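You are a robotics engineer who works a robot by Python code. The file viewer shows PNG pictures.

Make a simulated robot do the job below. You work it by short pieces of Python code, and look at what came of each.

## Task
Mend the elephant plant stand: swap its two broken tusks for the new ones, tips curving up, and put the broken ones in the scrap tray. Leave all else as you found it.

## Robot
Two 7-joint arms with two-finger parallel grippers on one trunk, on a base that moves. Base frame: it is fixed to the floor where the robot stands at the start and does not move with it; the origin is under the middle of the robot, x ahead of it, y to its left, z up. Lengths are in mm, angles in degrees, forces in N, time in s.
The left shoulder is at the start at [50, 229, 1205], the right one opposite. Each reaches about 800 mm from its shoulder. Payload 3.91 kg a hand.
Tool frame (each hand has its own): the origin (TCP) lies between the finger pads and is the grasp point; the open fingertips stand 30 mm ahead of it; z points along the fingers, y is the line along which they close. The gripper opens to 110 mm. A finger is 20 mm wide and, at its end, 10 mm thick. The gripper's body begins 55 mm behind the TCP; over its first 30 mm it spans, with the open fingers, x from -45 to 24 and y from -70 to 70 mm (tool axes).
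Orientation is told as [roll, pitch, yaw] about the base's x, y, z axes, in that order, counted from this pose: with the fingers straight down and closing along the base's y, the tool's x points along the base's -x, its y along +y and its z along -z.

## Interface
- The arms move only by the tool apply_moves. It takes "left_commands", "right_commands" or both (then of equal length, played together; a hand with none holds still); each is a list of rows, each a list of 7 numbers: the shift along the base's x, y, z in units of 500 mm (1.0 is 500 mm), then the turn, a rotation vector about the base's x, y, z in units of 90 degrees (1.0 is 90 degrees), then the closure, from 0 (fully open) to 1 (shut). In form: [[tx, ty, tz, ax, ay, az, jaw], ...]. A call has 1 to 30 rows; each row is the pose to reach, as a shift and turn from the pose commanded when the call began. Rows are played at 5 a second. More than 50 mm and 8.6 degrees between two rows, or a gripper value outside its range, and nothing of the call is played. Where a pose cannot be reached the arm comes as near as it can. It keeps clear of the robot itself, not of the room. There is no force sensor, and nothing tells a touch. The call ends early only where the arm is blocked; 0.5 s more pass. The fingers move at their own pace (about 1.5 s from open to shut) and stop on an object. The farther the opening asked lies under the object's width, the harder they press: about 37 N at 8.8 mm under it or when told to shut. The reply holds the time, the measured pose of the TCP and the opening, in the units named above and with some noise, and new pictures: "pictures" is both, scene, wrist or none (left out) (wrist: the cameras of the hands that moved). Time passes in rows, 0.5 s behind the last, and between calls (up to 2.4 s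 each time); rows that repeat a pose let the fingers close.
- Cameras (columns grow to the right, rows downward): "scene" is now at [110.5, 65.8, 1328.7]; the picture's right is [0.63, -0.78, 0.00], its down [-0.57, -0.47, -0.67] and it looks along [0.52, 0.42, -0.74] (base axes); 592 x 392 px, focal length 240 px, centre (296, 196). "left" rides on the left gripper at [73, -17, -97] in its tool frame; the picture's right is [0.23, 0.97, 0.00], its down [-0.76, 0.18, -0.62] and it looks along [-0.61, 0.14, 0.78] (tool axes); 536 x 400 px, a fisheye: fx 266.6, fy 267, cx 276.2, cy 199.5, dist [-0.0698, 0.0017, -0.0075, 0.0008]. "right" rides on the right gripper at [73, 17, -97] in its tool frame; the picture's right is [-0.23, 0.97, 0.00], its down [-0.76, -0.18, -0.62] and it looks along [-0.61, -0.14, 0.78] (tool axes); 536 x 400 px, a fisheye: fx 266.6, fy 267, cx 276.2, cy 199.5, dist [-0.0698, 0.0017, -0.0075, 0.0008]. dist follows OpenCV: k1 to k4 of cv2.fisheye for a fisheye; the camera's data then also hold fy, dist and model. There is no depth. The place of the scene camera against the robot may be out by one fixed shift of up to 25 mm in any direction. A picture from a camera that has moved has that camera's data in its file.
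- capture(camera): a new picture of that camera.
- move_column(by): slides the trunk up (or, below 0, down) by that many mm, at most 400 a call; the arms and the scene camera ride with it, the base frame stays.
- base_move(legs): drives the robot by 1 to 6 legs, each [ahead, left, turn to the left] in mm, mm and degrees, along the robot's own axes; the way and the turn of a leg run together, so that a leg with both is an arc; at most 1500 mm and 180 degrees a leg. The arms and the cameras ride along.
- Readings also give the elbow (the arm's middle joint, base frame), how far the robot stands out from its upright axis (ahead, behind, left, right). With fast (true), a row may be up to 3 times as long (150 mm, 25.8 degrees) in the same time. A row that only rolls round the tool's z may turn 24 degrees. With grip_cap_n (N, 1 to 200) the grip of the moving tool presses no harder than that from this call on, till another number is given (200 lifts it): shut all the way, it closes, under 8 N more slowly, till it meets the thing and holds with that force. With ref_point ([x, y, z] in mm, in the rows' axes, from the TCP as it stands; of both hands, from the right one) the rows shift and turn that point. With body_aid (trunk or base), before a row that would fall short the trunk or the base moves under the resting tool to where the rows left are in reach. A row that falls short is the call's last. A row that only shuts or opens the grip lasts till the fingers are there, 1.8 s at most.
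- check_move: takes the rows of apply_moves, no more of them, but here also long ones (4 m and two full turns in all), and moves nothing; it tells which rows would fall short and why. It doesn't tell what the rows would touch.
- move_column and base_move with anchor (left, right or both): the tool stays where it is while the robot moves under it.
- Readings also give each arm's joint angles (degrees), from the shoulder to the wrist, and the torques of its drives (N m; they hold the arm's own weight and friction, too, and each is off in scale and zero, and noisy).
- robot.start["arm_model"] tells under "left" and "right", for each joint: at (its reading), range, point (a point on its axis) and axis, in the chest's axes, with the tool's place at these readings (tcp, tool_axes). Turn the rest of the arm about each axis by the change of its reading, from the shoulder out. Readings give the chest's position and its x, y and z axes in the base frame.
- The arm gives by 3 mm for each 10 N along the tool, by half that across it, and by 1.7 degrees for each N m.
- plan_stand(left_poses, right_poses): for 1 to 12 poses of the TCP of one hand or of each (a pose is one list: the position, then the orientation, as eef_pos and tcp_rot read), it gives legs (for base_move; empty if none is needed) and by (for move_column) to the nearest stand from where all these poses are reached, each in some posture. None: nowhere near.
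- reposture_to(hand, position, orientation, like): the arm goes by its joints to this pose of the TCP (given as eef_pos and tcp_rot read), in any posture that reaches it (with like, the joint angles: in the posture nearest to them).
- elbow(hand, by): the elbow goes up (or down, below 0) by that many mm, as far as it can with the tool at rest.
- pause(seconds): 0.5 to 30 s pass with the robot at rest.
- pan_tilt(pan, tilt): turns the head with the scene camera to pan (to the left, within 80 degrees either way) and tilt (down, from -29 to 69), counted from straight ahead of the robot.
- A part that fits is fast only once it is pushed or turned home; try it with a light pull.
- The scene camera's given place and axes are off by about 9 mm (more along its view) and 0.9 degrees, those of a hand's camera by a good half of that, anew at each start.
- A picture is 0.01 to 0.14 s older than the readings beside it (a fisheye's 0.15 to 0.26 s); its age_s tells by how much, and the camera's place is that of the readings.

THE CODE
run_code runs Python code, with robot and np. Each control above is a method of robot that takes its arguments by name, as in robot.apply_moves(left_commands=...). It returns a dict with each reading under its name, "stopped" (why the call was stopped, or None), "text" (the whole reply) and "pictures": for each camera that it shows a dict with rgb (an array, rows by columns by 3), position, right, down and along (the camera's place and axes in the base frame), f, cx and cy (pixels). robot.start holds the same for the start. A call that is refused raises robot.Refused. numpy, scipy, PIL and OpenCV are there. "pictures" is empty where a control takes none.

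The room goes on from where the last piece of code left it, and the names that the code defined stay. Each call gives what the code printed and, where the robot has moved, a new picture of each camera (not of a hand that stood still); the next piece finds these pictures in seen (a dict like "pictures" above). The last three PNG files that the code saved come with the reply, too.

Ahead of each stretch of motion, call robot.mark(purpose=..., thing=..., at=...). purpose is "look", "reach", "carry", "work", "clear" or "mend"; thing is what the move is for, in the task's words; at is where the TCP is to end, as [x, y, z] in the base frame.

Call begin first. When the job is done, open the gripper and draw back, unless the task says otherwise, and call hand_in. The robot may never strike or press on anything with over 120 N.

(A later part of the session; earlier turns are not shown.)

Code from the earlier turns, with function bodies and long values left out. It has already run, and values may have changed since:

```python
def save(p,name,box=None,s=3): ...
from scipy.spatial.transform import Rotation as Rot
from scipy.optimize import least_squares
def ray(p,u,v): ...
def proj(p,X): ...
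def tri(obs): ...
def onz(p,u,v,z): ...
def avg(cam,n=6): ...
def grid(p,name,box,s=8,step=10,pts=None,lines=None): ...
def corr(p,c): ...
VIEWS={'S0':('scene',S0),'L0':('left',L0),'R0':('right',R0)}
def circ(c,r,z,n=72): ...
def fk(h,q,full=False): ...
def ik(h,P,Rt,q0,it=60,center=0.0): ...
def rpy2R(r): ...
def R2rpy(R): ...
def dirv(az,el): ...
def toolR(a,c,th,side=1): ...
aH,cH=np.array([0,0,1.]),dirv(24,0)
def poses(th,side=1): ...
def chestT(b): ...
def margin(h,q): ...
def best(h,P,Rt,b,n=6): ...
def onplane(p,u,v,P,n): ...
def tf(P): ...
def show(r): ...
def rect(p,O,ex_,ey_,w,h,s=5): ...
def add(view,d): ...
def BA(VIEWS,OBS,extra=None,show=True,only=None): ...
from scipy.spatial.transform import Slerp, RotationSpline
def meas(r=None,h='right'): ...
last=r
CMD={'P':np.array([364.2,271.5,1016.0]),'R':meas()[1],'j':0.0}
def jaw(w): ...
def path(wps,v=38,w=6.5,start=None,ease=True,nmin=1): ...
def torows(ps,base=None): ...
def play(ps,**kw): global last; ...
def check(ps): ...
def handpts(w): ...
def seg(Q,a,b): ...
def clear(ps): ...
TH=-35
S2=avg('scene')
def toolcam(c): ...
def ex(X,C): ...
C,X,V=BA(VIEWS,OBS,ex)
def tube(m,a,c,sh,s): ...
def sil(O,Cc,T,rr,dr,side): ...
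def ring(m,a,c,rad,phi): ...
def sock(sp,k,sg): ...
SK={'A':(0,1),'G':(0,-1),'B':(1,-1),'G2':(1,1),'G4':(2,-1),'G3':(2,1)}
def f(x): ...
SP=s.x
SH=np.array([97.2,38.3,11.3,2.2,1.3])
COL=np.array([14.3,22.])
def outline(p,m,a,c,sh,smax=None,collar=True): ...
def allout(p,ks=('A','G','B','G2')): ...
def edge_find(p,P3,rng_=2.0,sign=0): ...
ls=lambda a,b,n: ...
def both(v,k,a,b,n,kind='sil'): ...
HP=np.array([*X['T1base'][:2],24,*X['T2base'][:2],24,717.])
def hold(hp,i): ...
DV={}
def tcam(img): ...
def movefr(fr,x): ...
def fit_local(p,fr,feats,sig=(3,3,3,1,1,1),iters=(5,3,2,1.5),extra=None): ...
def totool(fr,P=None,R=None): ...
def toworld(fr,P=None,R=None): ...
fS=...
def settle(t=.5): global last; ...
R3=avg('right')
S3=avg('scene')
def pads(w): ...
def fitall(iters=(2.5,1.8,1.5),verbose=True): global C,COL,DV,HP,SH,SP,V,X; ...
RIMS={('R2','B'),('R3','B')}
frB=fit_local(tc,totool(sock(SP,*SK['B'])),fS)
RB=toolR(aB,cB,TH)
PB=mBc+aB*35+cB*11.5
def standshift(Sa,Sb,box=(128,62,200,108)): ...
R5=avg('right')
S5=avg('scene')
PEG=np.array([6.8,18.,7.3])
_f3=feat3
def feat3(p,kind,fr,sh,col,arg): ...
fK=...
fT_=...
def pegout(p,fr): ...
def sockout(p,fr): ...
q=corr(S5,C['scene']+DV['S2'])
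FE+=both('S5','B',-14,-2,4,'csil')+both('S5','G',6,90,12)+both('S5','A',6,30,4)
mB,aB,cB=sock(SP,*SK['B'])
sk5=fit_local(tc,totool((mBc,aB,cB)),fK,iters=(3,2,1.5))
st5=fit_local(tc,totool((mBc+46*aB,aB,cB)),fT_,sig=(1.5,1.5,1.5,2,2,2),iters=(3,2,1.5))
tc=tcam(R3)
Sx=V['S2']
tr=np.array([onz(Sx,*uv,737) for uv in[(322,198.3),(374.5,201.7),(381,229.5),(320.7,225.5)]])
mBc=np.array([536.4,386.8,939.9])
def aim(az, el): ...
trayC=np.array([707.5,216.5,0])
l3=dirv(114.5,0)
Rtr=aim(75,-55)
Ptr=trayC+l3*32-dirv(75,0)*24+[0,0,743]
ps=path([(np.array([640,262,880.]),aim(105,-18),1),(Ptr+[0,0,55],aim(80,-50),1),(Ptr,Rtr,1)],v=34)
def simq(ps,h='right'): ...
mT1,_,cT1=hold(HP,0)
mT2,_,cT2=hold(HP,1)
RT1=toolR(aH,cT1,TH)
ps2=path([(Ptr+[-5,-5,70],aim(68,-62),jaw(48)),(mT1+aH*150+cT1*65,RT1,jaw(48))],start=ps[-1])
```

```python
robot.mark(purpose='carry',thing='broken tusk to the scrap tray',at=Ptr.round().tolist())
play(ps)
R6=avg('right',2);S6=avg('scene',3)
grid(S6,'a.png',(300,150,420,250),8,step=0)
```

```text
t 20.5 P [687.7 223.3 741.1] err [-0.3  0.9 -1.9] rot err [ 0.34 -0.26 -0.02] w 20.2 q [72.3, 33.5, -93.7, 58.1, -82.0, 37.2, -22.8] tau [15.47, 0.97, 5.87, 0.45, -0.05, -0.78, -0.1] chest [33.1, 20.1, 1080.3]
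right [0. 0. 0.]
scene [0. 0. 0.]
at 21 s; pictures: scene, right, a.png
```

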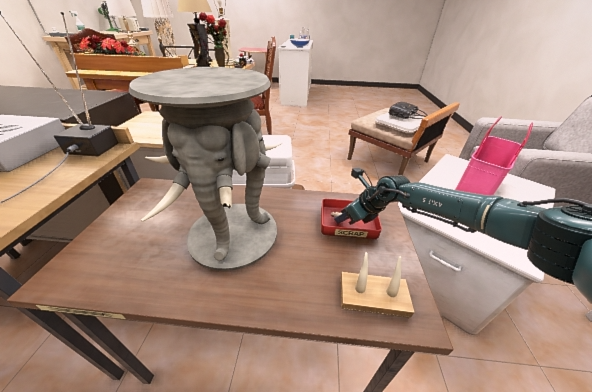

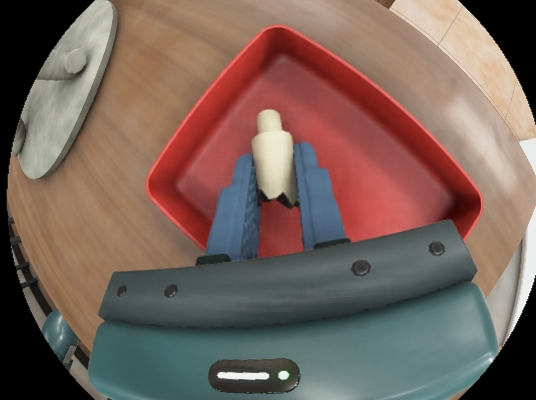

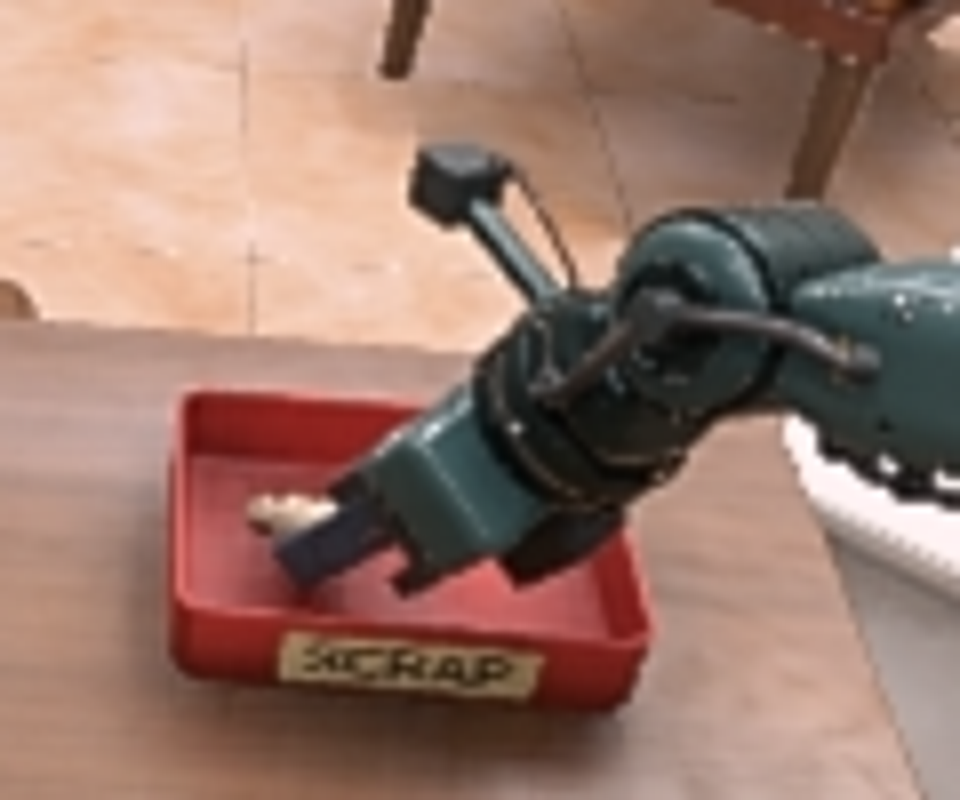

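```python
GA,GC=41,15
PT1=mT1+aH*GA+cT1*GC
robot.mark(purpose='clear',thing='broken tusk in the scrap tray',at=(Ptr+[-5,-5,70]).round().tolist())
play([(Ptr,Rtr,jaw(42))])
robot.mark(purpose='reach',thing='first new tusk',at=PT1.round().tolist())
pre=PT1-RT1[:,2]*75
ps=path([(Ptr+[-5,-8,65],aim(68,-62),jaw(42)),(pre+[40,20,25],Slerp([0,1],Rot.from_matrix([aim(68,-62),RT1]))(.75).as_matrix(),jaw(42)),(pre,RT1,jaw(42))])
clear(ps);check(ps)
play(ps);settle()
R7=avg('right');S7=avg('scene')
q=corr(R7,C['right'])
grid(q,'a.png',(130,20,430,260),4,step=0,lines=sum([outline(q,*hold(HP,i),SH,collar=False) for i in(0,1)],[]))
```

```text
t 21.3 P [687.7 223.1 741.2] err [-0.3  0.7 -1.8] rot err [ 0.34 -0.26 -0.02] w 41.4 q [72.3, 33.6, -93.6, 58.1, -82.0, 37.2, -22.9] tau [15.41, 0.43, 5.2, 0.24, -0.05, -0.85, -0.04] chest [33.0, 20.1, 1080.3]
16 rows {'stand': (149, 10), 'table': (30, 0), 'A': (208, 15), 'G': (314, 15), 'G2': (170, 2), 'T1': (9, 15), 'T2': (31, 15), 'B': (74, 6)}
every row is in reach
t 25.1 P [544.6 128.5 826.8] err [-0.5 -2.9  0.1] rot err [ 0.04  0.12 -0.07] w 41.4 q [87.5, 28.0, -105.3, 59.9, -60.0, 101.0, 41.9] tau [15.34, -0.55, 4.48, -1.32, 0.14, 0.2, -0.1] chest [32.5, 20.6, 1077.7]
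t 25.6 P [544.3 130.3 827.5] err [-0.8 -1.1  0.8] [0.04 0.12 0.13] w 41.4 tau [15.07, -0.34, 4.7, -0.85, 0.21, 0.11, -0.02]
right [0. 0. 0.]
scene [0. 0. 0.]
at 26 s; pictures: scene, right, a.png
```

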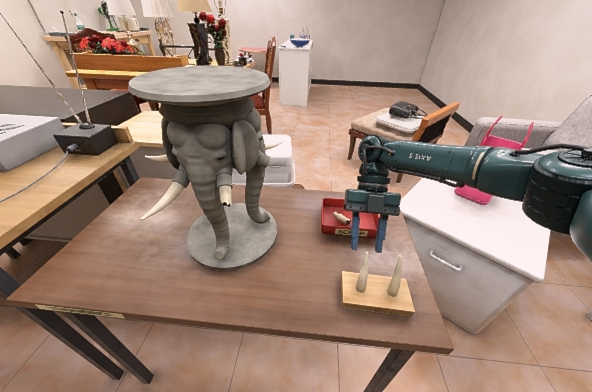

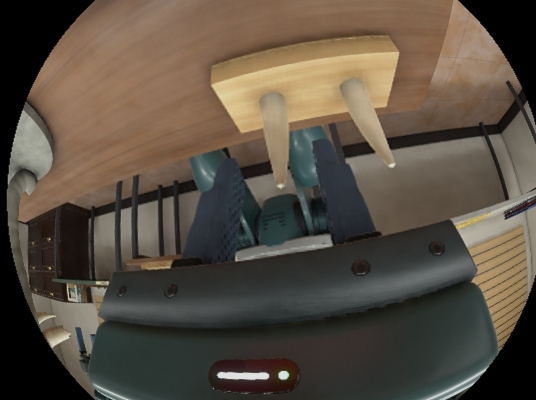

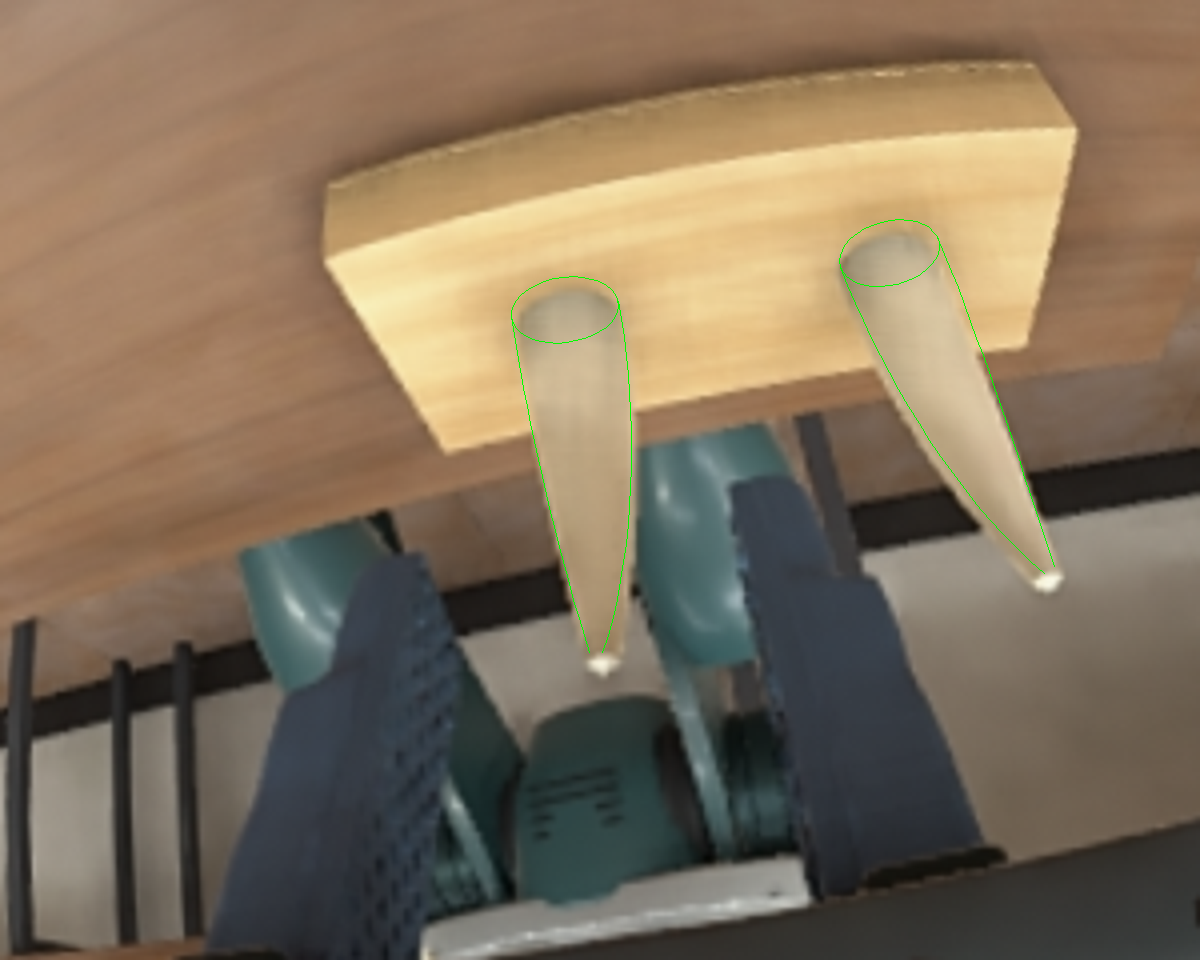

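```python
VIEWS['R7']=('right',R7)
add('R7',dict(c4=(211.3,85),c3=(399,51.5),c1=(241.3,132.7),c2=(386.5,106.3),T1tip=(280.3,185.5),T2tip=(391.3,164.8),T1base=(271,100),T2base=(352,86.3)))
fitall((3,),False)
FE+=both('R7','T1',8,90,20)+both('R7','T2',8,90,20)
fitall((3,2,1.5),True)
q=V['R7']
grid(q,'a.png',(240,65,410,200),7,step=0,lines=sum([outline(q,*hold(HP,i),SH,collar=False) for i in(0,1)],[]),pts=[X[k] for k in('c1','c2','c3','c4')])
for n in('c1','c2','c3','c4'):print(n,X[n].round(1))
```

```text
SP [481.16 481.56 205.2  100.17  46.3  940.47  19.53  28.47] [0.64 0.78 0.13 0.32 0.2  0.63 0.19 0.2 ]
SH [94.38 37.63 11.3   0.9   1.59] [14.52 24.09]
HP [490.6 108.5  22.5 518.3  44.1  24.8 725.1] [0.8 0.7 1.  0.9 0.7 1.1 0.9]
{'scene': [1.91, 8.31, -6.36, 0.38, 0.25, -1.45], 'left': [4.29, -2.29, 14.81, 0.05, -0.16, -0.45], 'right': [0.67, 0.05, -1.26, -0.06, -0.16, 0.24]}
A [array([410.235, 397.021, 940.466]), array([-0.624, -0.619, -0.477]), array([-0.339, -0.336,  0.879])]
B [array([536.993, 386.374, 940.466]), array([ 0.513, -0.714, -0.477]), array([ 0.278, -0.387,  0.879])]
rms 1.0456959569273963
SP [481.04 482.14 205.23 100.13  46.45 940.44  19.58  28.88] [0.68 0.81 0.13 0.32 0.21 0.63 0.18 0.18]
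SH [94.48 38.15 11.27  1.37  1.66] [14.58 24.06]
HP [490.  108.4  22.6 517.4  44.6  22.  726.3] [0.8 0.6 0.6 0.7 0.7 0.7 0.9]
{'scene': [3.33, 7.24, -6.71, 0.3, 0.08, -1.52], 'left': [5.25, -1.83, 13.2, 0.07, -0.2, -0.5], 'right': [0.52, -0.06, -1.29, -0.1, -0.1, 0.24]}
{'S0': [0.14, 0.09, 1.13, 0.03, -0.02, -0.05], 'L0': [0.12, -0.07, 0.08, 0.01, -0.03, -0.06], 'R0': [0.42, -0.02, 0.26, -0.07, 0.18, 0.01], 'S1': [0.0, -0.06, -0.21, -0.01, 0.04, 0.05], 'R1': [-0.04, -0.35, -1.65, 0.02, -0.04, -0.14], 'S2': [-0.1, -0.06, -0.21, 0.01, 0.0, 0.02], 'R2': [-1.36, -1.45, 1.62, -0.14, -0.05, -0.33], 'R3': [-0.06, 0.44, -0.75, -0.04, -0.06, -0.02], 'R5': [0.51, -0.02, -0.46, 0.09, 0.04, 0.22], 'S5': [-0.03, 0.04, -0.22, -0.01, -0.01, -0.07], 'R7': [-0.42, -0.16, 0.23, 0.05, -0.07, 0.06]}
A [array([410.258, 397.443, 940.445]), array([-0.621, -0.617, -0.483]), array([-0.343, -0.34 ,  0.876])]
B [array([536.794, 386.879, 940.445]), array([ 0.51 , -0.712, -0.483]), array([ 0.281, -0.393,  0.876])]
rms 0.680441047390116
c1 [437.3 129.  725.8]
c2 [496.5  -7.4 726.1]
c3 [569.2  24.2 726.1]
c4 [510.  159.8 726.2]
at 26 s; pictures: a.png
```

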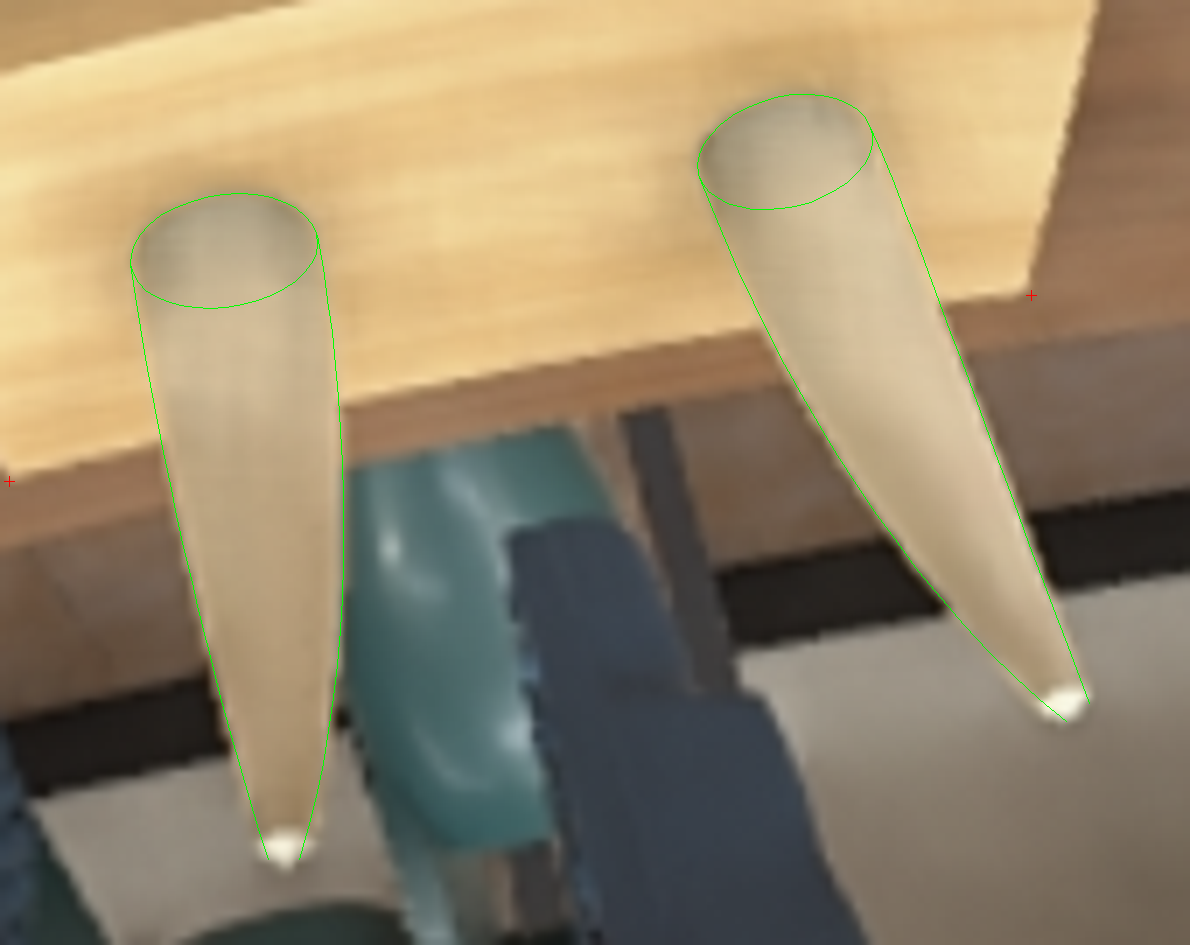

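```python
mT1,_,cT1=hold(HP,0);cT1=dirv(22.8,0);RT1=toolR(aH,cT1,TH);PT1=mT1+aH*GA+cT1*GC
robot.mark(purpose='reach',thing='first new tusk',at=PT1.round().tolist())
ps=path([(PT1,RT1,jaw(42))],v=20);clear(ps)
play(ps);settle()
R8=avg('right');S8=avg('scene')
tc=tcam(R8);f0=totool((mT1,aH,cT1))
fN=[('sil',(1,ls(4,70,20)),0),('sil',(-1,ls(4,70,20)),0),('root',ls(-70,70,11),0)]
t8=fit_local(tc,f0,fN,sig=(1.5,2,1.5,.7,.7,.7),iters=(3,2,1.5));print(f0[0],t8)
grid(tc,'a.png',(190,70,480,290),4,step=0,lines=outline(tc,*t8,SH,collar=False)+outline(tc,*totool(hold(HP,1)),SH,collar=False)+pads(last['right_grip_width']))
```

```text
6 rows {'stand': (167, 0), 'table': (37, 5), 'A': (205, 4), 'G': (313, 2), 'G2': (183, 0), 'T1': (9, 5), 'T2': (22, 5), 'B': (83, 0)}
t 27.1 P [504.5 115.7 766.1] err [ 0.7  1.5 -1.2] rot err [ 0.15  0.06 -0.11] w 41.4 q [83.4, 31.1, -109.8, 70.0, -60.8, 89.9, 45.5] tau [14.15, 0.15, 5.17, -0.48, 0.34, 0.15, -0.01] chest [32.1, 19.2, 1079.7]
t 27.6 P [504.5 115.6 766.2] err [ 0.7  1.4 -1.1] [ 0.15  0.06 -0.11] w 41.4 tau [14.09, 0.35, 4.76, -0.35, 0.31, 0.17, -0.02]
right [0. 0. 0.]
scene [0. 0. 0.]
delta [-0.93  0.43  0.21 -0.23 -0.02  0.01] sd [0.37 0.16 0.59 0.31 0.68 0.64] rms 0.47
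[ 1.12293532e+01 -1.00977900e-14  4.21888804e+01] (array([10.29997122,  0.42747152, 42.39597442]), array([-0.57327698, -0.00334296, -0.81935482]), array([ 0.81936162, -0.0020748 , -0.57327327]))
at 28 s; pictures: scene, right, a.png
```

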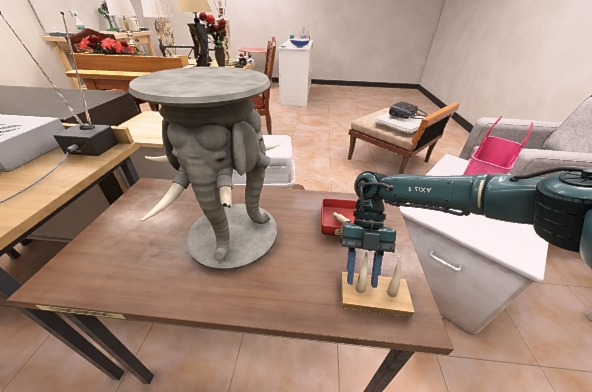

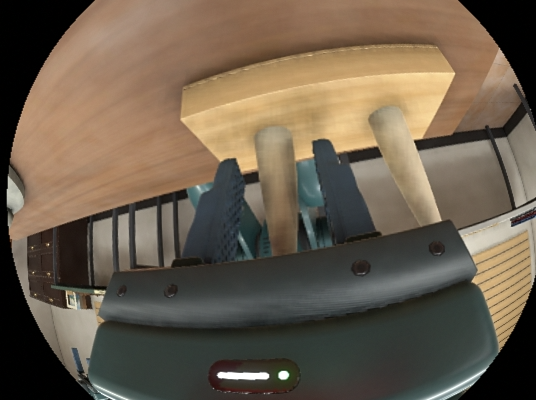

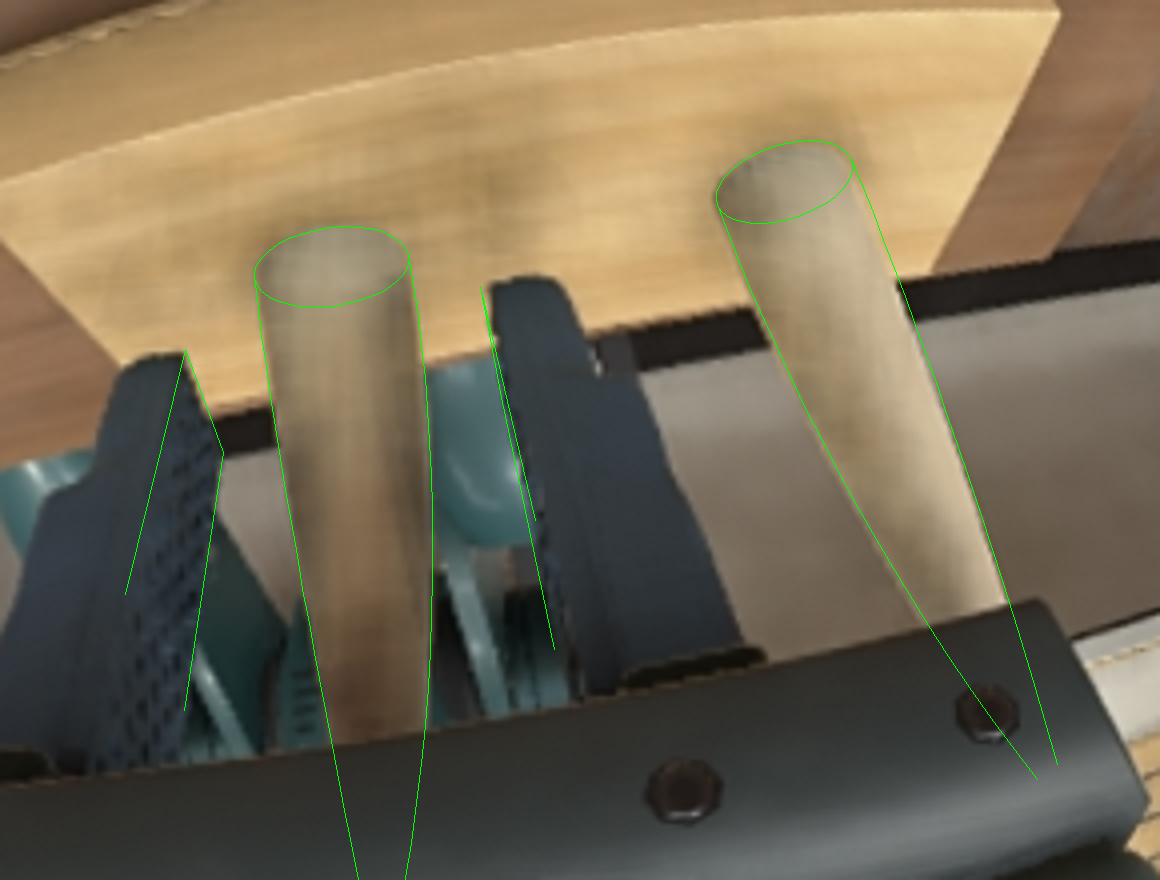

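```python
play([(PT1,RT1,1.0)])
R8c=avg('right',3)
robot.mark(purpose='carry',thing='first new tusk',at=(PT1+aH*40).round().tolist())
play([(PT1+aH*d,RT1,1.0) for d in(2,5,10,16,23,31,38,42)])
R9=avg('right');S9=avg('scene')
tc=tcam(R9)
grid(tc,'a.png',(200,60,360,260),5,step=0,lines=outline(tc,*t8,SH,collar=False)+pegout(tc,t8))
grid(S9,'b.png',(320,200,430,325),8,step=0)
```

```text
t 28.4 P [504.5 115.6 766.2] err [ 0.7  1.4 -1.1] rot err [ 0.15  0.06 -0.11] w 19.7 q [83.4, 31.2, -109.8, 70.0, -60.8, 90.0, 45.5] tau [14.18, 0.26, 4.82, -0.65, 0.23, 0.18, 0.06] chest [32.1, 19.2, 1079.7]
right [0. 0. 0.]
t 30.5 P [504.5 113.9 808.9] err [ 0.7 -0.3 -0.4] rot err [ 0.15  0.06 -0.11] w 19.7 q [87.7, 33.3, -108.3, 74.1, -59.2, 93.4, 48.5] tau [14.79, 0.28, 5.32, -0.79, 0.36, 0.23, 0.07] chest [32.2, 19.2, 1079.7]
right [0. 0. 0.]
scene [0. 0. 0.]
at 30 s; pictures: scene, right, a.png, b.png
```

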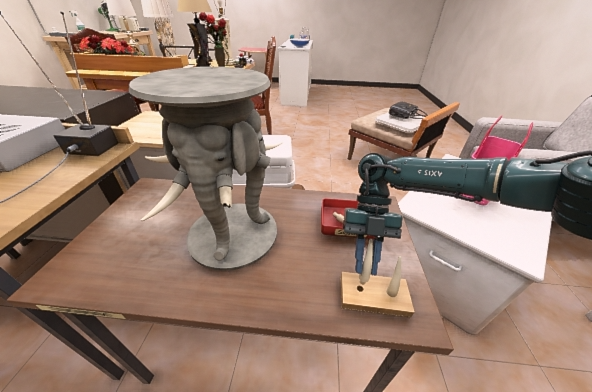

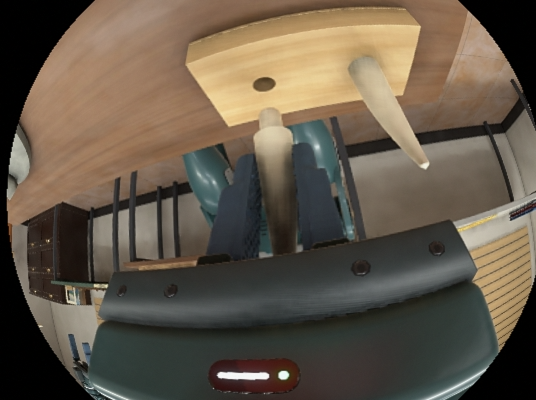

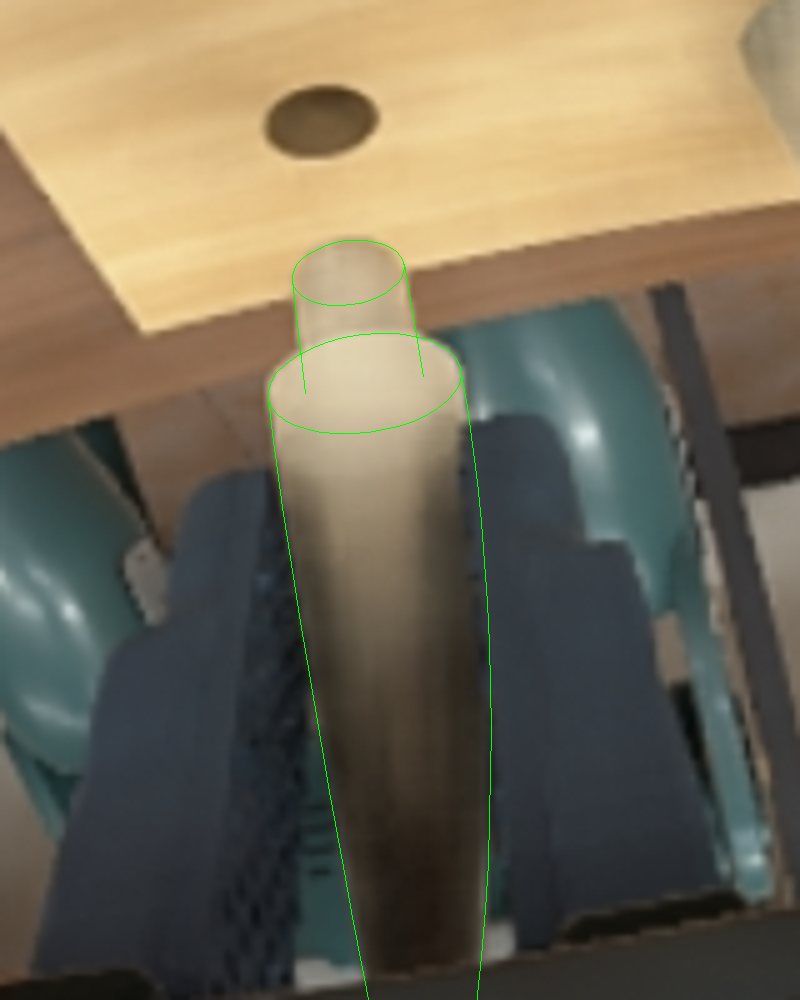

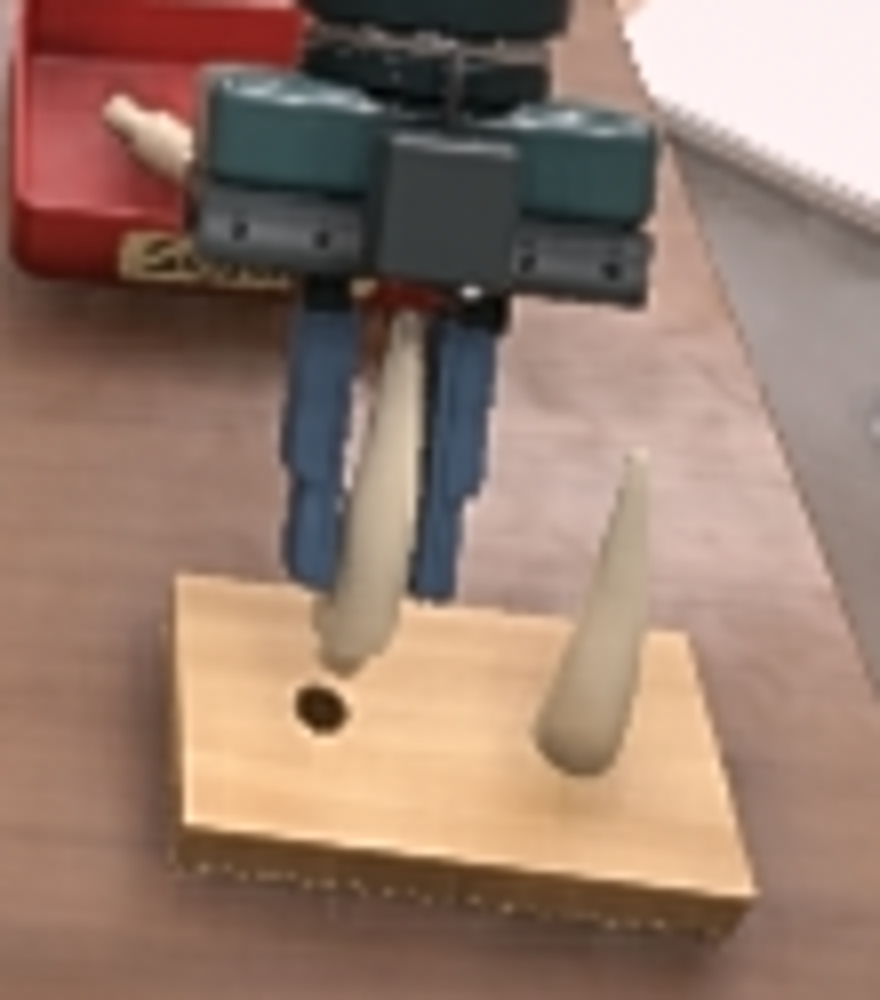

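```python
fH=[('sil',(1,ls(1,12,6)),-1),('sil',(-1,ls(1,14,6)),-1),('sil',(-1,ls(36,56,6)),0),('sil',(1,ls(48,58,4)),0),('root',ls(45,75,4),-1),('root',ls(-75,-45,4),-1),('psil',(1,ls(-14,-7,4)),0),('psil',(-1,ls(-14,-7,4)),0),('pend',ls(-70,70,11),0)]
th1=fit_local(tcam(R9),t8,fH,sig=(1,1,.7,1.5,1.5,1.5),iters=(2,1.5));print(th1)
def pose_for(th,fr,d):
    """tool pose that puts the held tusk (th, tool frame) d mm before socket fr"""
    Mt=np.array([th[1],th[2],np.cross(th[1],th[2])]).T;Mw=np.array([fr[1],fr[2],np.cross(fr[1],fr[2])]).T
    R=Mw@Mt.T;return fr[0]+fr[1]*d-R@th[0],R
mB,aB,cB=sock(SP,*SK['B']);mA,aA,cA=sock(SP,*SK['A'])
frBw=(mBc,aB,cB)
P1,R1_=pose_for(th1,frBw,32);P0_,_=pose_for(th1,frBw,85)
sl=Slerp([0,1],Rot.from_matrix([CMD['R'],R1_]));print(np.degrees(Rot.from_matrix(R1_@CMD['R'].T).magnitude()))
ps=path([(CMD['P']+[15,25,50],sl(.15).as_matrix(),1),(np.array([585,235,885.]),sl(.65).as_matrix(),1),(P0_,R1_,1),(P1,R1_,1)],v=30)
clear(ps);check(ps)
for x in simq(ps)[::3]:print(x)
print(P1)
```

```text
delta [ 0.33 -0.01 -0.12  0.14 -0.19  0.17] sd [0.23 0.11 0.59 0.69 0.95 1.24] rms 0.51
(array([10.63004878,  0.41837798, 42.27158391]), array([-0.57059256, -0.00309179, -0.82122748]), array([ 0.821227  ,  0.00176867, -0.57059889]))
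143.31665046823787
26 rows {'stand': (39, 25), 'table': (87, 0), 'A': (139, 25), 'G': (214, 25), 'G2': (55, 25), 'T1': (3, 1), 'T2': (45, 0), 'B': (-3, 25)}
every row is in reach
([88, 34, -107, 75, -60, 93, 47], 0, 0)
([91, 39, -100, 81, -63, 87, 38], 0, 0)
([89, 42, -95, 83, -66, 79, 24], 0, 0)
([84, 43, -88, 81, -66, 71, 7], 0, 0)
([77, 43, -81, 77, -62, 64, -13], 0, 0)
([70, 40, -72, 70, -56, 62, -37], 0, 0)
([65, 34, -63, 59, -48, 66, -62], 0, 0)
([64, 23, -57, 39, -41, 77, -88], 0, 0)
([67, 16, -56, 32, -40, 79, -94], 0, 0)
[577.60874519 328.78284086 918.22254701]
at 30 s; pictures: scene
```

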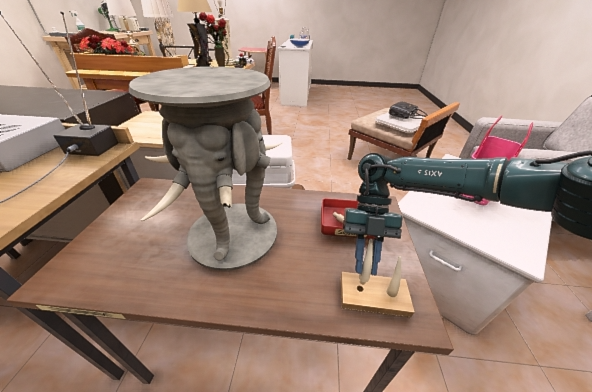

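```python
robot.mark(purpose='carry',thing='first new tusk to the right head',at=pose_for(th1,frBw,0)[0].round().tolist())
play(ps);settle()
R10=avg('right');S10=avg('scene')
tc=tcam(R10)
sk=fit_local(tc,totool(frBw),fK,sig=(2,2,1,.5,.5,.5),iters=(3,2,1.5));print('socket',sk[0],toworld(sk)[0])
th1b=fit_local(tc,th1,fH,sig=(1,1,.7,1.5,1.5,1.5),iters=(2,1.5));print(th1b)
def rel(th,sk):
    m,a,c=sk;b=np.cross(a,c);e=th[0]-th[1]*PEG[1]-m;r_=th[0]-m
    print('peg end a,c,b',np.round([e@a,e@c,e@b],2),'root',np.round([r_@a,r_@c,r_@b],2),'tilt c,b',np.degrees([th[1]@c,th[1]@b]).round(1),'roll',np.degrees(th[2]@b).round(1))
rel(th1b,sk);print('reference stump:');rel(st5,sk5)
grid(tc,'a.png',(225,40,325,215),7,step=0,lines=sockout(tc,sk)+pegout(tc,th1b)+outline(tc,*th1b,SH,60,False))
q=corr(S10,C['scene']+DV['S2']);grid(q,'b.png',(250,130,350,195),10,step=0,lines=sockout(q,toworld(sk))+pegout(q,toworld(th1b))+outline(q,*toworld(th1b),SH,None,False))
standshift(S3,S10)
```

```text
t 36.1 P [579.7 327.9 919.1] err [ 2.1 -0.9  0.9] rot err [-0.15 -0.27 -0.33] w 19.7 q [67.0, 16.1, -56.5, 34.7, -39.3, 77.2, -93.1] tau [16.26, -0.15, 3.87, 3.77, 0.98, -0.19, 0.01] chest [32.2, 19.2, 1079.7]
t 36.6 P [579.2 328.2 919.1] err [ 1.6 -0.6  0.9] [-0.06 -0.22 -0.23] w 19.7 tau [16.02, -0.08, 3.77, 3.08, 1.01, -0.21, -0.07]
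right [0. 0. 0.]
scene [0. 0. 0.]
delta [-0.45 -0.67  2.64 -0.03  0.25  0.02] sd [0.21 0.13 0.84 0.44 0.4  0.47] rms 0.6
socket [28.44018257 -0.15458105 71.19466993] [534.34708529 388.50548356 939.17925567]
delta [-0.1   0.01  0.37  0.02 -0.06 -0.47] sd [0.23 0.1  0.59 0.63 0.91 1.23] rms 0.47
(array([10.53467631,  0.42882553, 42.64575968]), array([-0.56969734,  0.00187651, -0.82185243]), array([ 0.82183961, -0.00473445, -0.56969926]))
peg end a,c,b [17.15  1.64 -0.61] root [33.65  1.74 -0.71] tilt c,b [ 0.3 -0.3] roll 0.4
reference stump:
peg end a,c,b [29.57  1.36 -0.93] root [46.07  1.41 -0.93] tilt c,b [0.2 0. ] roll -0.2
px shift top,base,bg1,bg2 [[0.05, 0.05], [-0.01, 0.01], [-0.04, 0.04], [-0.02, -0.01]]
at 37 s; pictures: scene, right, a.png, b.png
```

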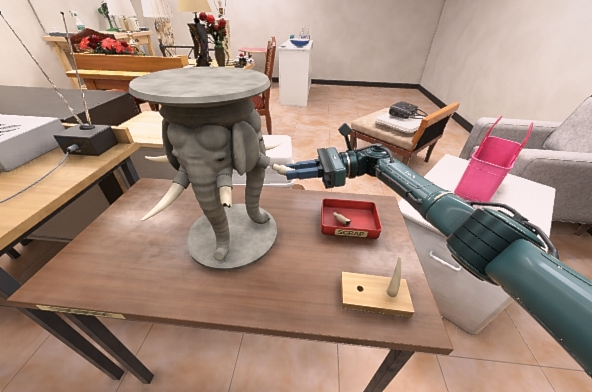

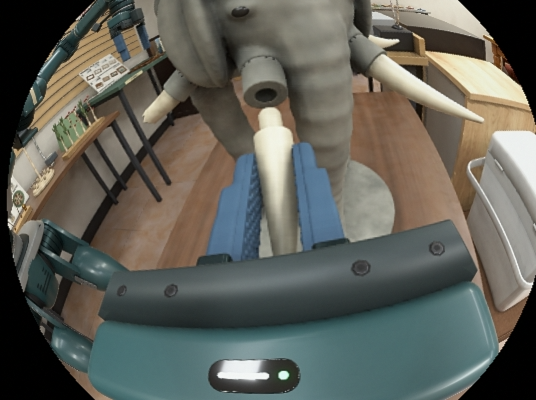

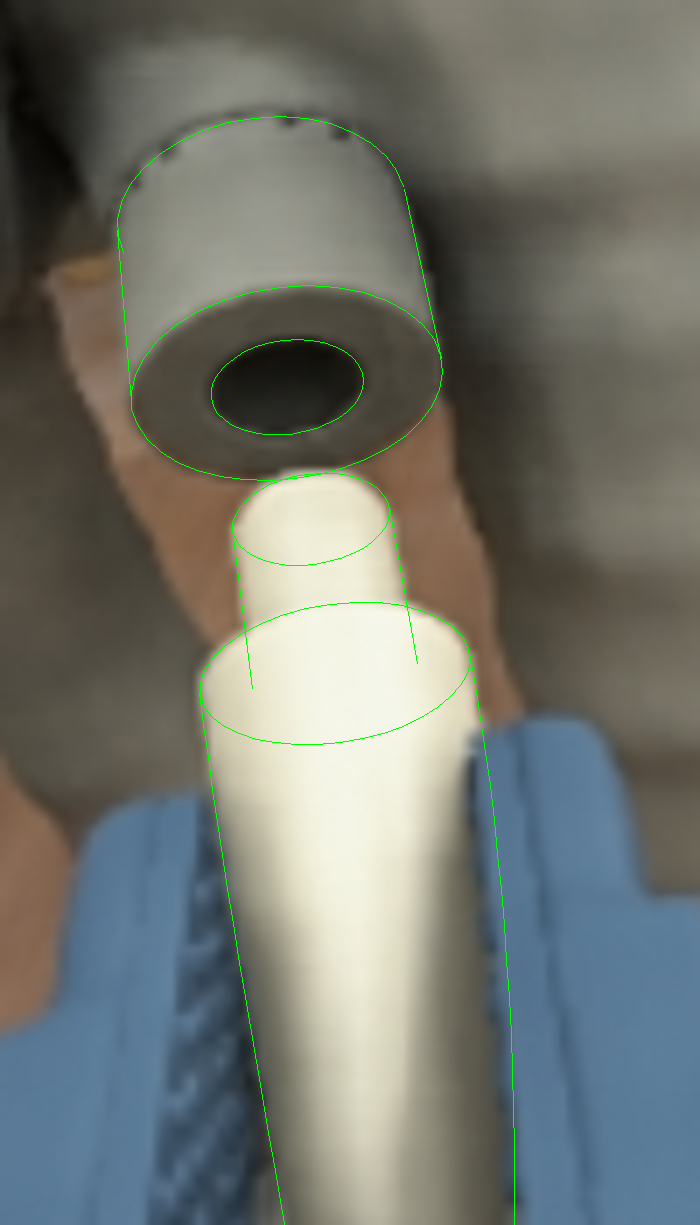

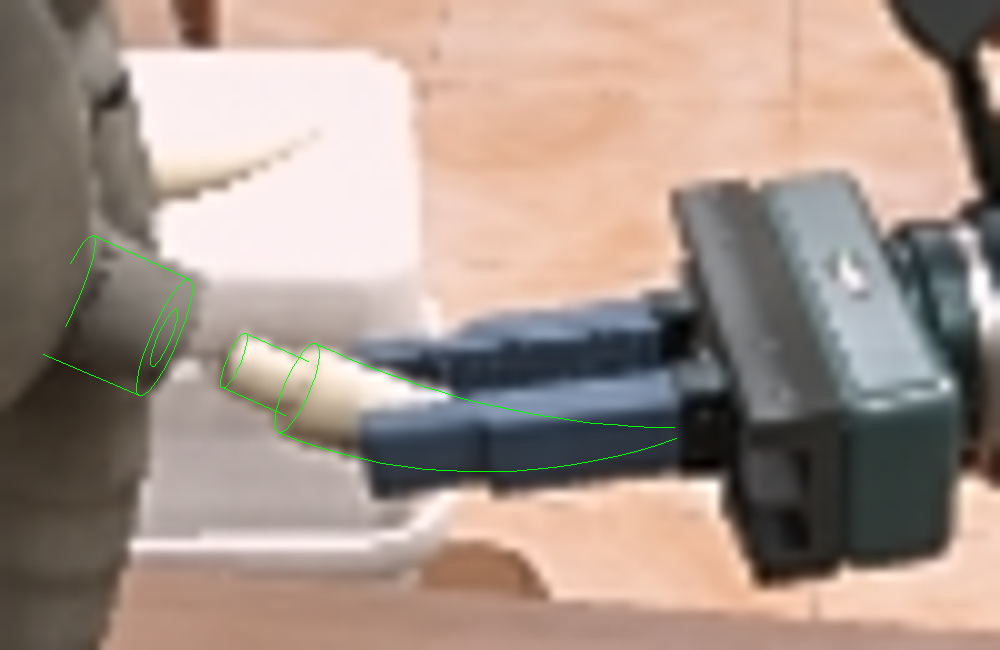

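```python
bB=np.cross(aB,cB)
P2=CMD['P']-aB*14.5-cB*1.0+bB*0.6;Rr=CMD['R'].copy();Pst=CMD['P'].copy()
play([(Pst+(P2-Pst)*t,Rr,1) for t in(.35,.7,.92,1)]);settle()
R11=avg('right');S11=avg('scene')
tc=tcam(R11)
fK2=[('rim',ls(-70,70,13),1),('rim',ls(100,130,4),1),('rim',ls(230,260,4),1),('bore',ls(-80,80,13),1),('back',ls(-50,50,7),0),('csil',(1,ls(-16,-2,4)),0),('csil',(-1,ls(-16,-2,4)),0)]
sk=fit_local(tc,totool(frBw),fK2,sig=(2,2,1,.5,.5,.5),iters=(3,2,1.5));print('socket',sk[0],toworld(sk)[0])
rel(th1b,sk)
grid(tc,'a.png',(232,60,312,160),11,step=0,lines=sockout(tc,sk)+pegout(tc,th1b)+outline(tc,*th1b,SH,60,False))
grid(tc,'c.png',(232,60,312,160),11,step=0)
grid(S11,'b.png',(255,145,305,185),20,step=0)
standshift(S3,S11)
```

```text
t 37.5 P [570.7 338.  923.4] err [ 1.3 -1.1 -1. ] rot err [-0.09 -0.19 -0.14] w 19.7 q [66.9, 15.8, -56.6, 36.8, -39.7, 75.2, -91.8] tau [18.26, -1.43, 3.78, 3.76, 1.06, -0.39, -0.07] chest [32.2, 19.1, 1079.7]
t 38.0 P [570.8 338.  923.5] err [ 1.4 -1.1 -0.9] [-0.15 -0.27 -0.23] w 19.7 tau [18.31, -0.37, 4.4, 3.98, 1.39, -0.44, 0.04]
right [0. 0. 0.]
scene [0. 0. 0.]
delta [ 1.03  0.18  1.74 -0.1   0.15  0.07] sd [0.23 0.13 0.83 0.44 0.4  0.47] rms 0.5
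socket [22.45980529  1.25849809 57.8126291 ] [535.47398887 388.39734595 940.74089794]
peg end a,c,b [ 2.77 -1.15  0.84] root [19.27 -1.09  0.73] tilt c,b [ 0.2 -0.4] roll 0.4
px shift top,base,bg1,bg2 [[-0.1, 0.03], [-0.09, 0.04], [-0.15, 0.06], [-0.05, -0.07]]
at 38 s; pictures: scene, right, a.png, c.png, b.png
```

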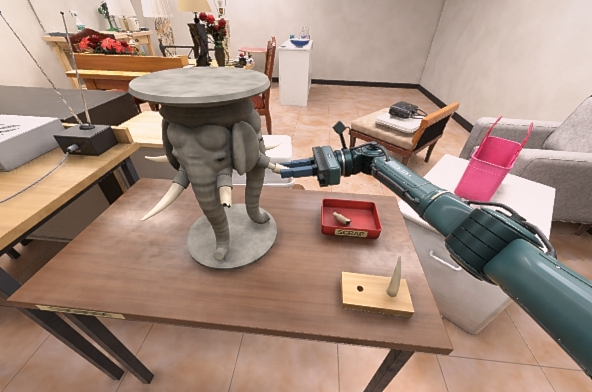

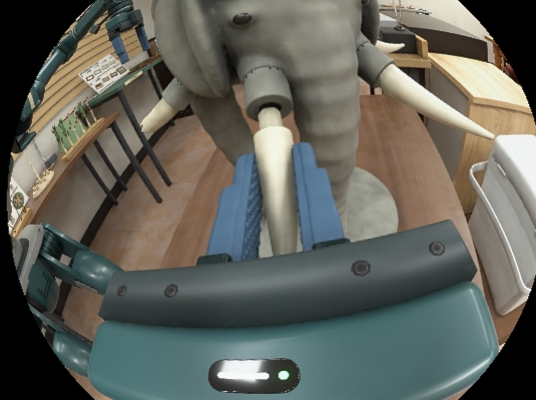

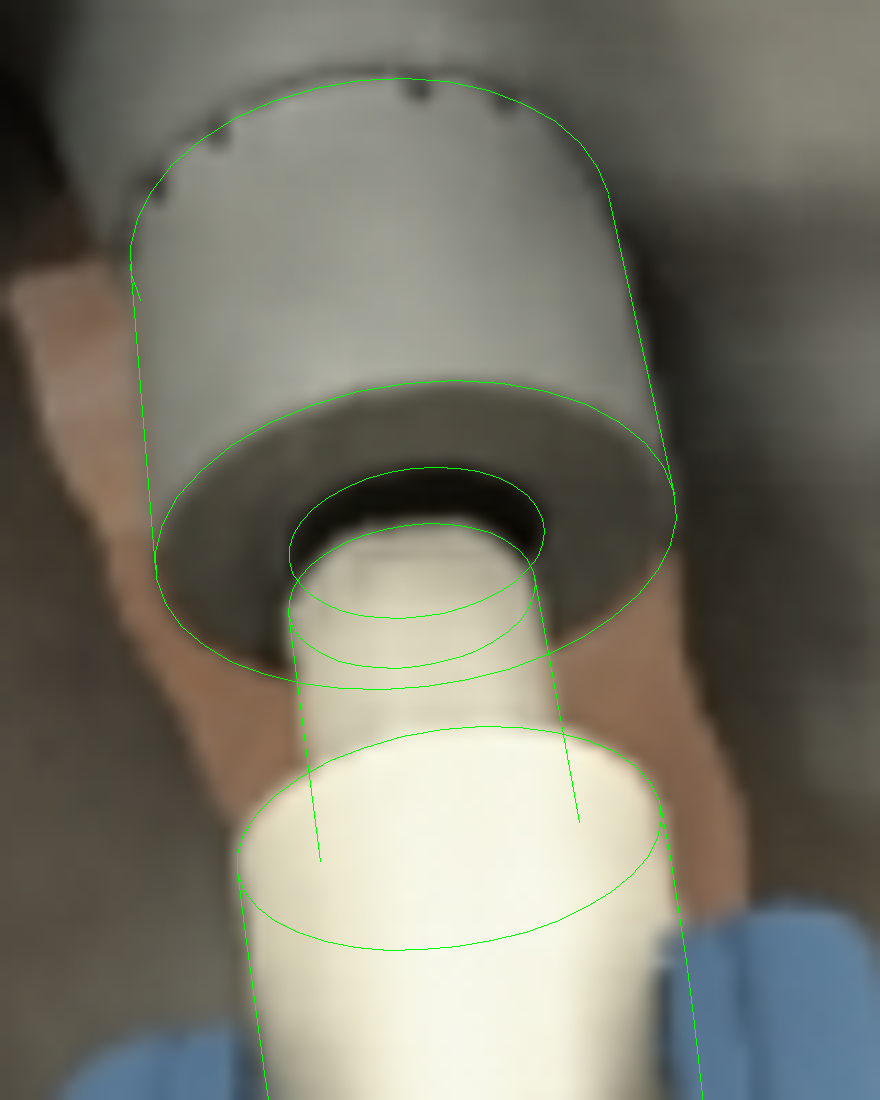

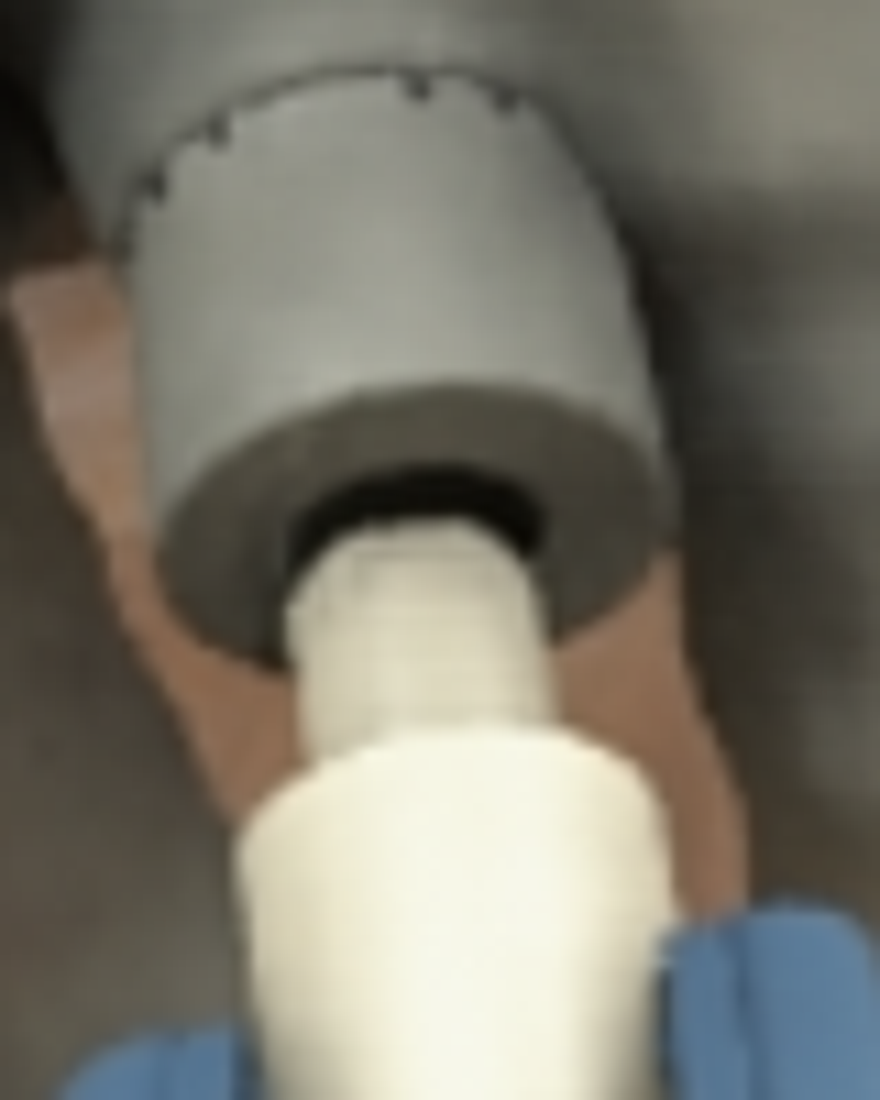

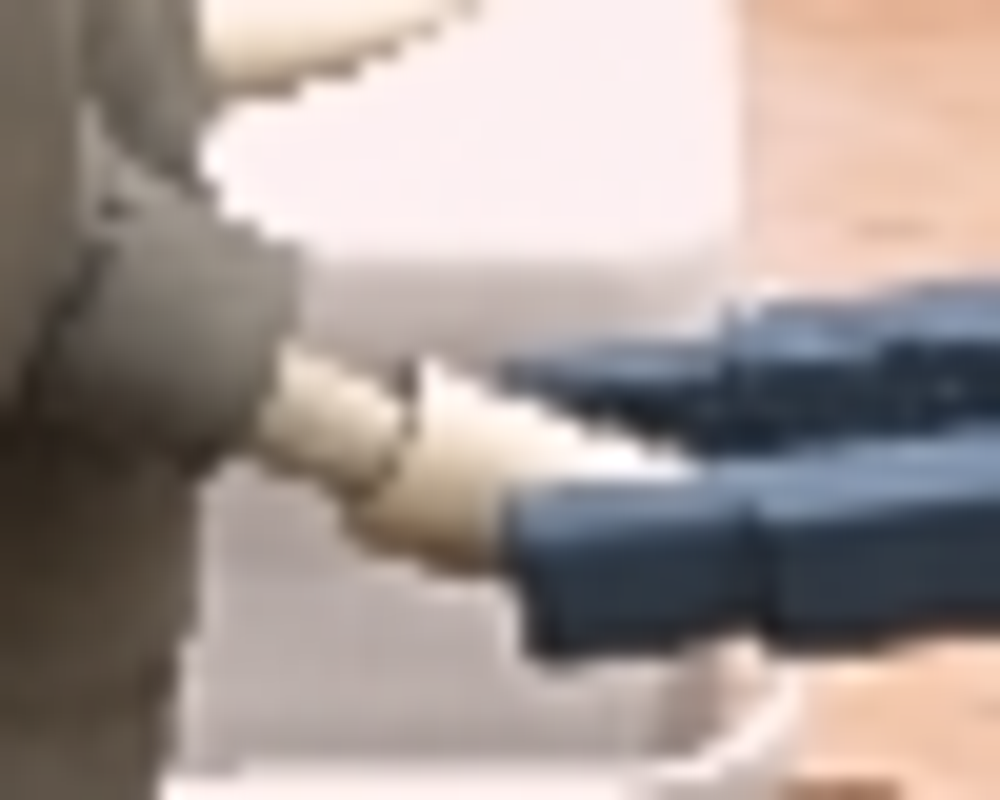

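```python
def scam(img):
    q=dict(V['S2']);q['rgb']=img['rgb'];return q
frBg=sock(SP,*SK['B'])
def side_fit(img,fr,feats,ref):
    p=scam(img);m,a,c=ref;x=np.zeros(2)
    for rg in(2,1.5,1.2):
        F=(fr[0]+x[0]*a+x[1]*c,fr[1],fr[2]);E=[edge_find(p,feat3(p,k,F,SH,COL,arg),rg,sg) for k,arg,sg in feats]
        def f(x):
            F=(fr[0]+x[0]*a+x[1]*c,fr[1],fr[2])
            return np.concatenate([((proj(p,feat3(p,k,F,SH,COL,arg)[0])-e)*n).sum(1)*w/.4 for (k,arg,sg),(e,n,w) in zip(feats,E)]+[x/np.array([1,3])])
        x=least_squares(f,x,loss='soft_l1').x
    F=(fr[0]+x[0]*a+x[1]*c,fr[1],fr[2])
    for (k,arg,sg),(e,n,w) in zip(feats,E): print('   ',k,(((e-proj(p,feat3(p,k,F,SH,COL,arg)[0]))*n).sum(1)*(w>0)).round(1))
    d=F[0]-m;print('a,c',(d@a).round(2),(d@c).round(2));return F
fs=[('sil',(1,ls(2,12,6)),0),('sil',(-1,ls(2,12,6)),0)]
side_fit(S2,frBg,fs,frBg)
F=side_fit(S11,(frBg[0]+aB*19-cB*1.5,aB,cB),fs+[('psil',(1,ls(-13,-4,5)),0),('psil',(-1,ls(-13,-4,5)),0)],frBg)
F10=side_fit(S10,(frBg[0]+aB*33.5+cB*1,aB,cB),fs+[('psil',(1,ls(-13,-4,5)),0),('psil',(-1,ls(-13,-4,5)),0)],frBg)
q=scam(S11);grid(q,'b.png',(255,145,305,185),20,step=0,lines=sockout(q,frBg)+pegout(q,F)+outline(q,*F,SH,30,False))
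q=scam(S2);grid(q,'a.png',(255,145,305,185),20,step=0,lines=sockout(q,frBg)+outline(q,*frBg,SH,30,False))
```

```text
sil [ 0.9  1.1 -0.1 -0.1 -0.1 -0.1]
    sil [0.2 0.1 0.1 0.2 0.1 0.1]
a,c 0.11 0.39
    sil [0.3 0.1 0.1 0.1 0.1 0.1]
    sil [ 0.1  0.1 -0.  -0.1 -0.  -0. ]
    psil [ 0.   0.   0.   0.  -0.1]
    psil [0.3 0.3 0.2 0.1 0.2]
a,c 18.96 -4.05
    sil [0.1 0.  0.  0.  0.1 0. ]
    sil [ 0.1  0.1  0.1 -0.  -0.1 -0.2]
    psil [0.1 0.1 0.1 0.1 0.3]
    psil [0.4 0.4 0.4 0.3 0.3]
a,c 33.4 -1.39
at 38 s; pictures: b.png, a.png
```

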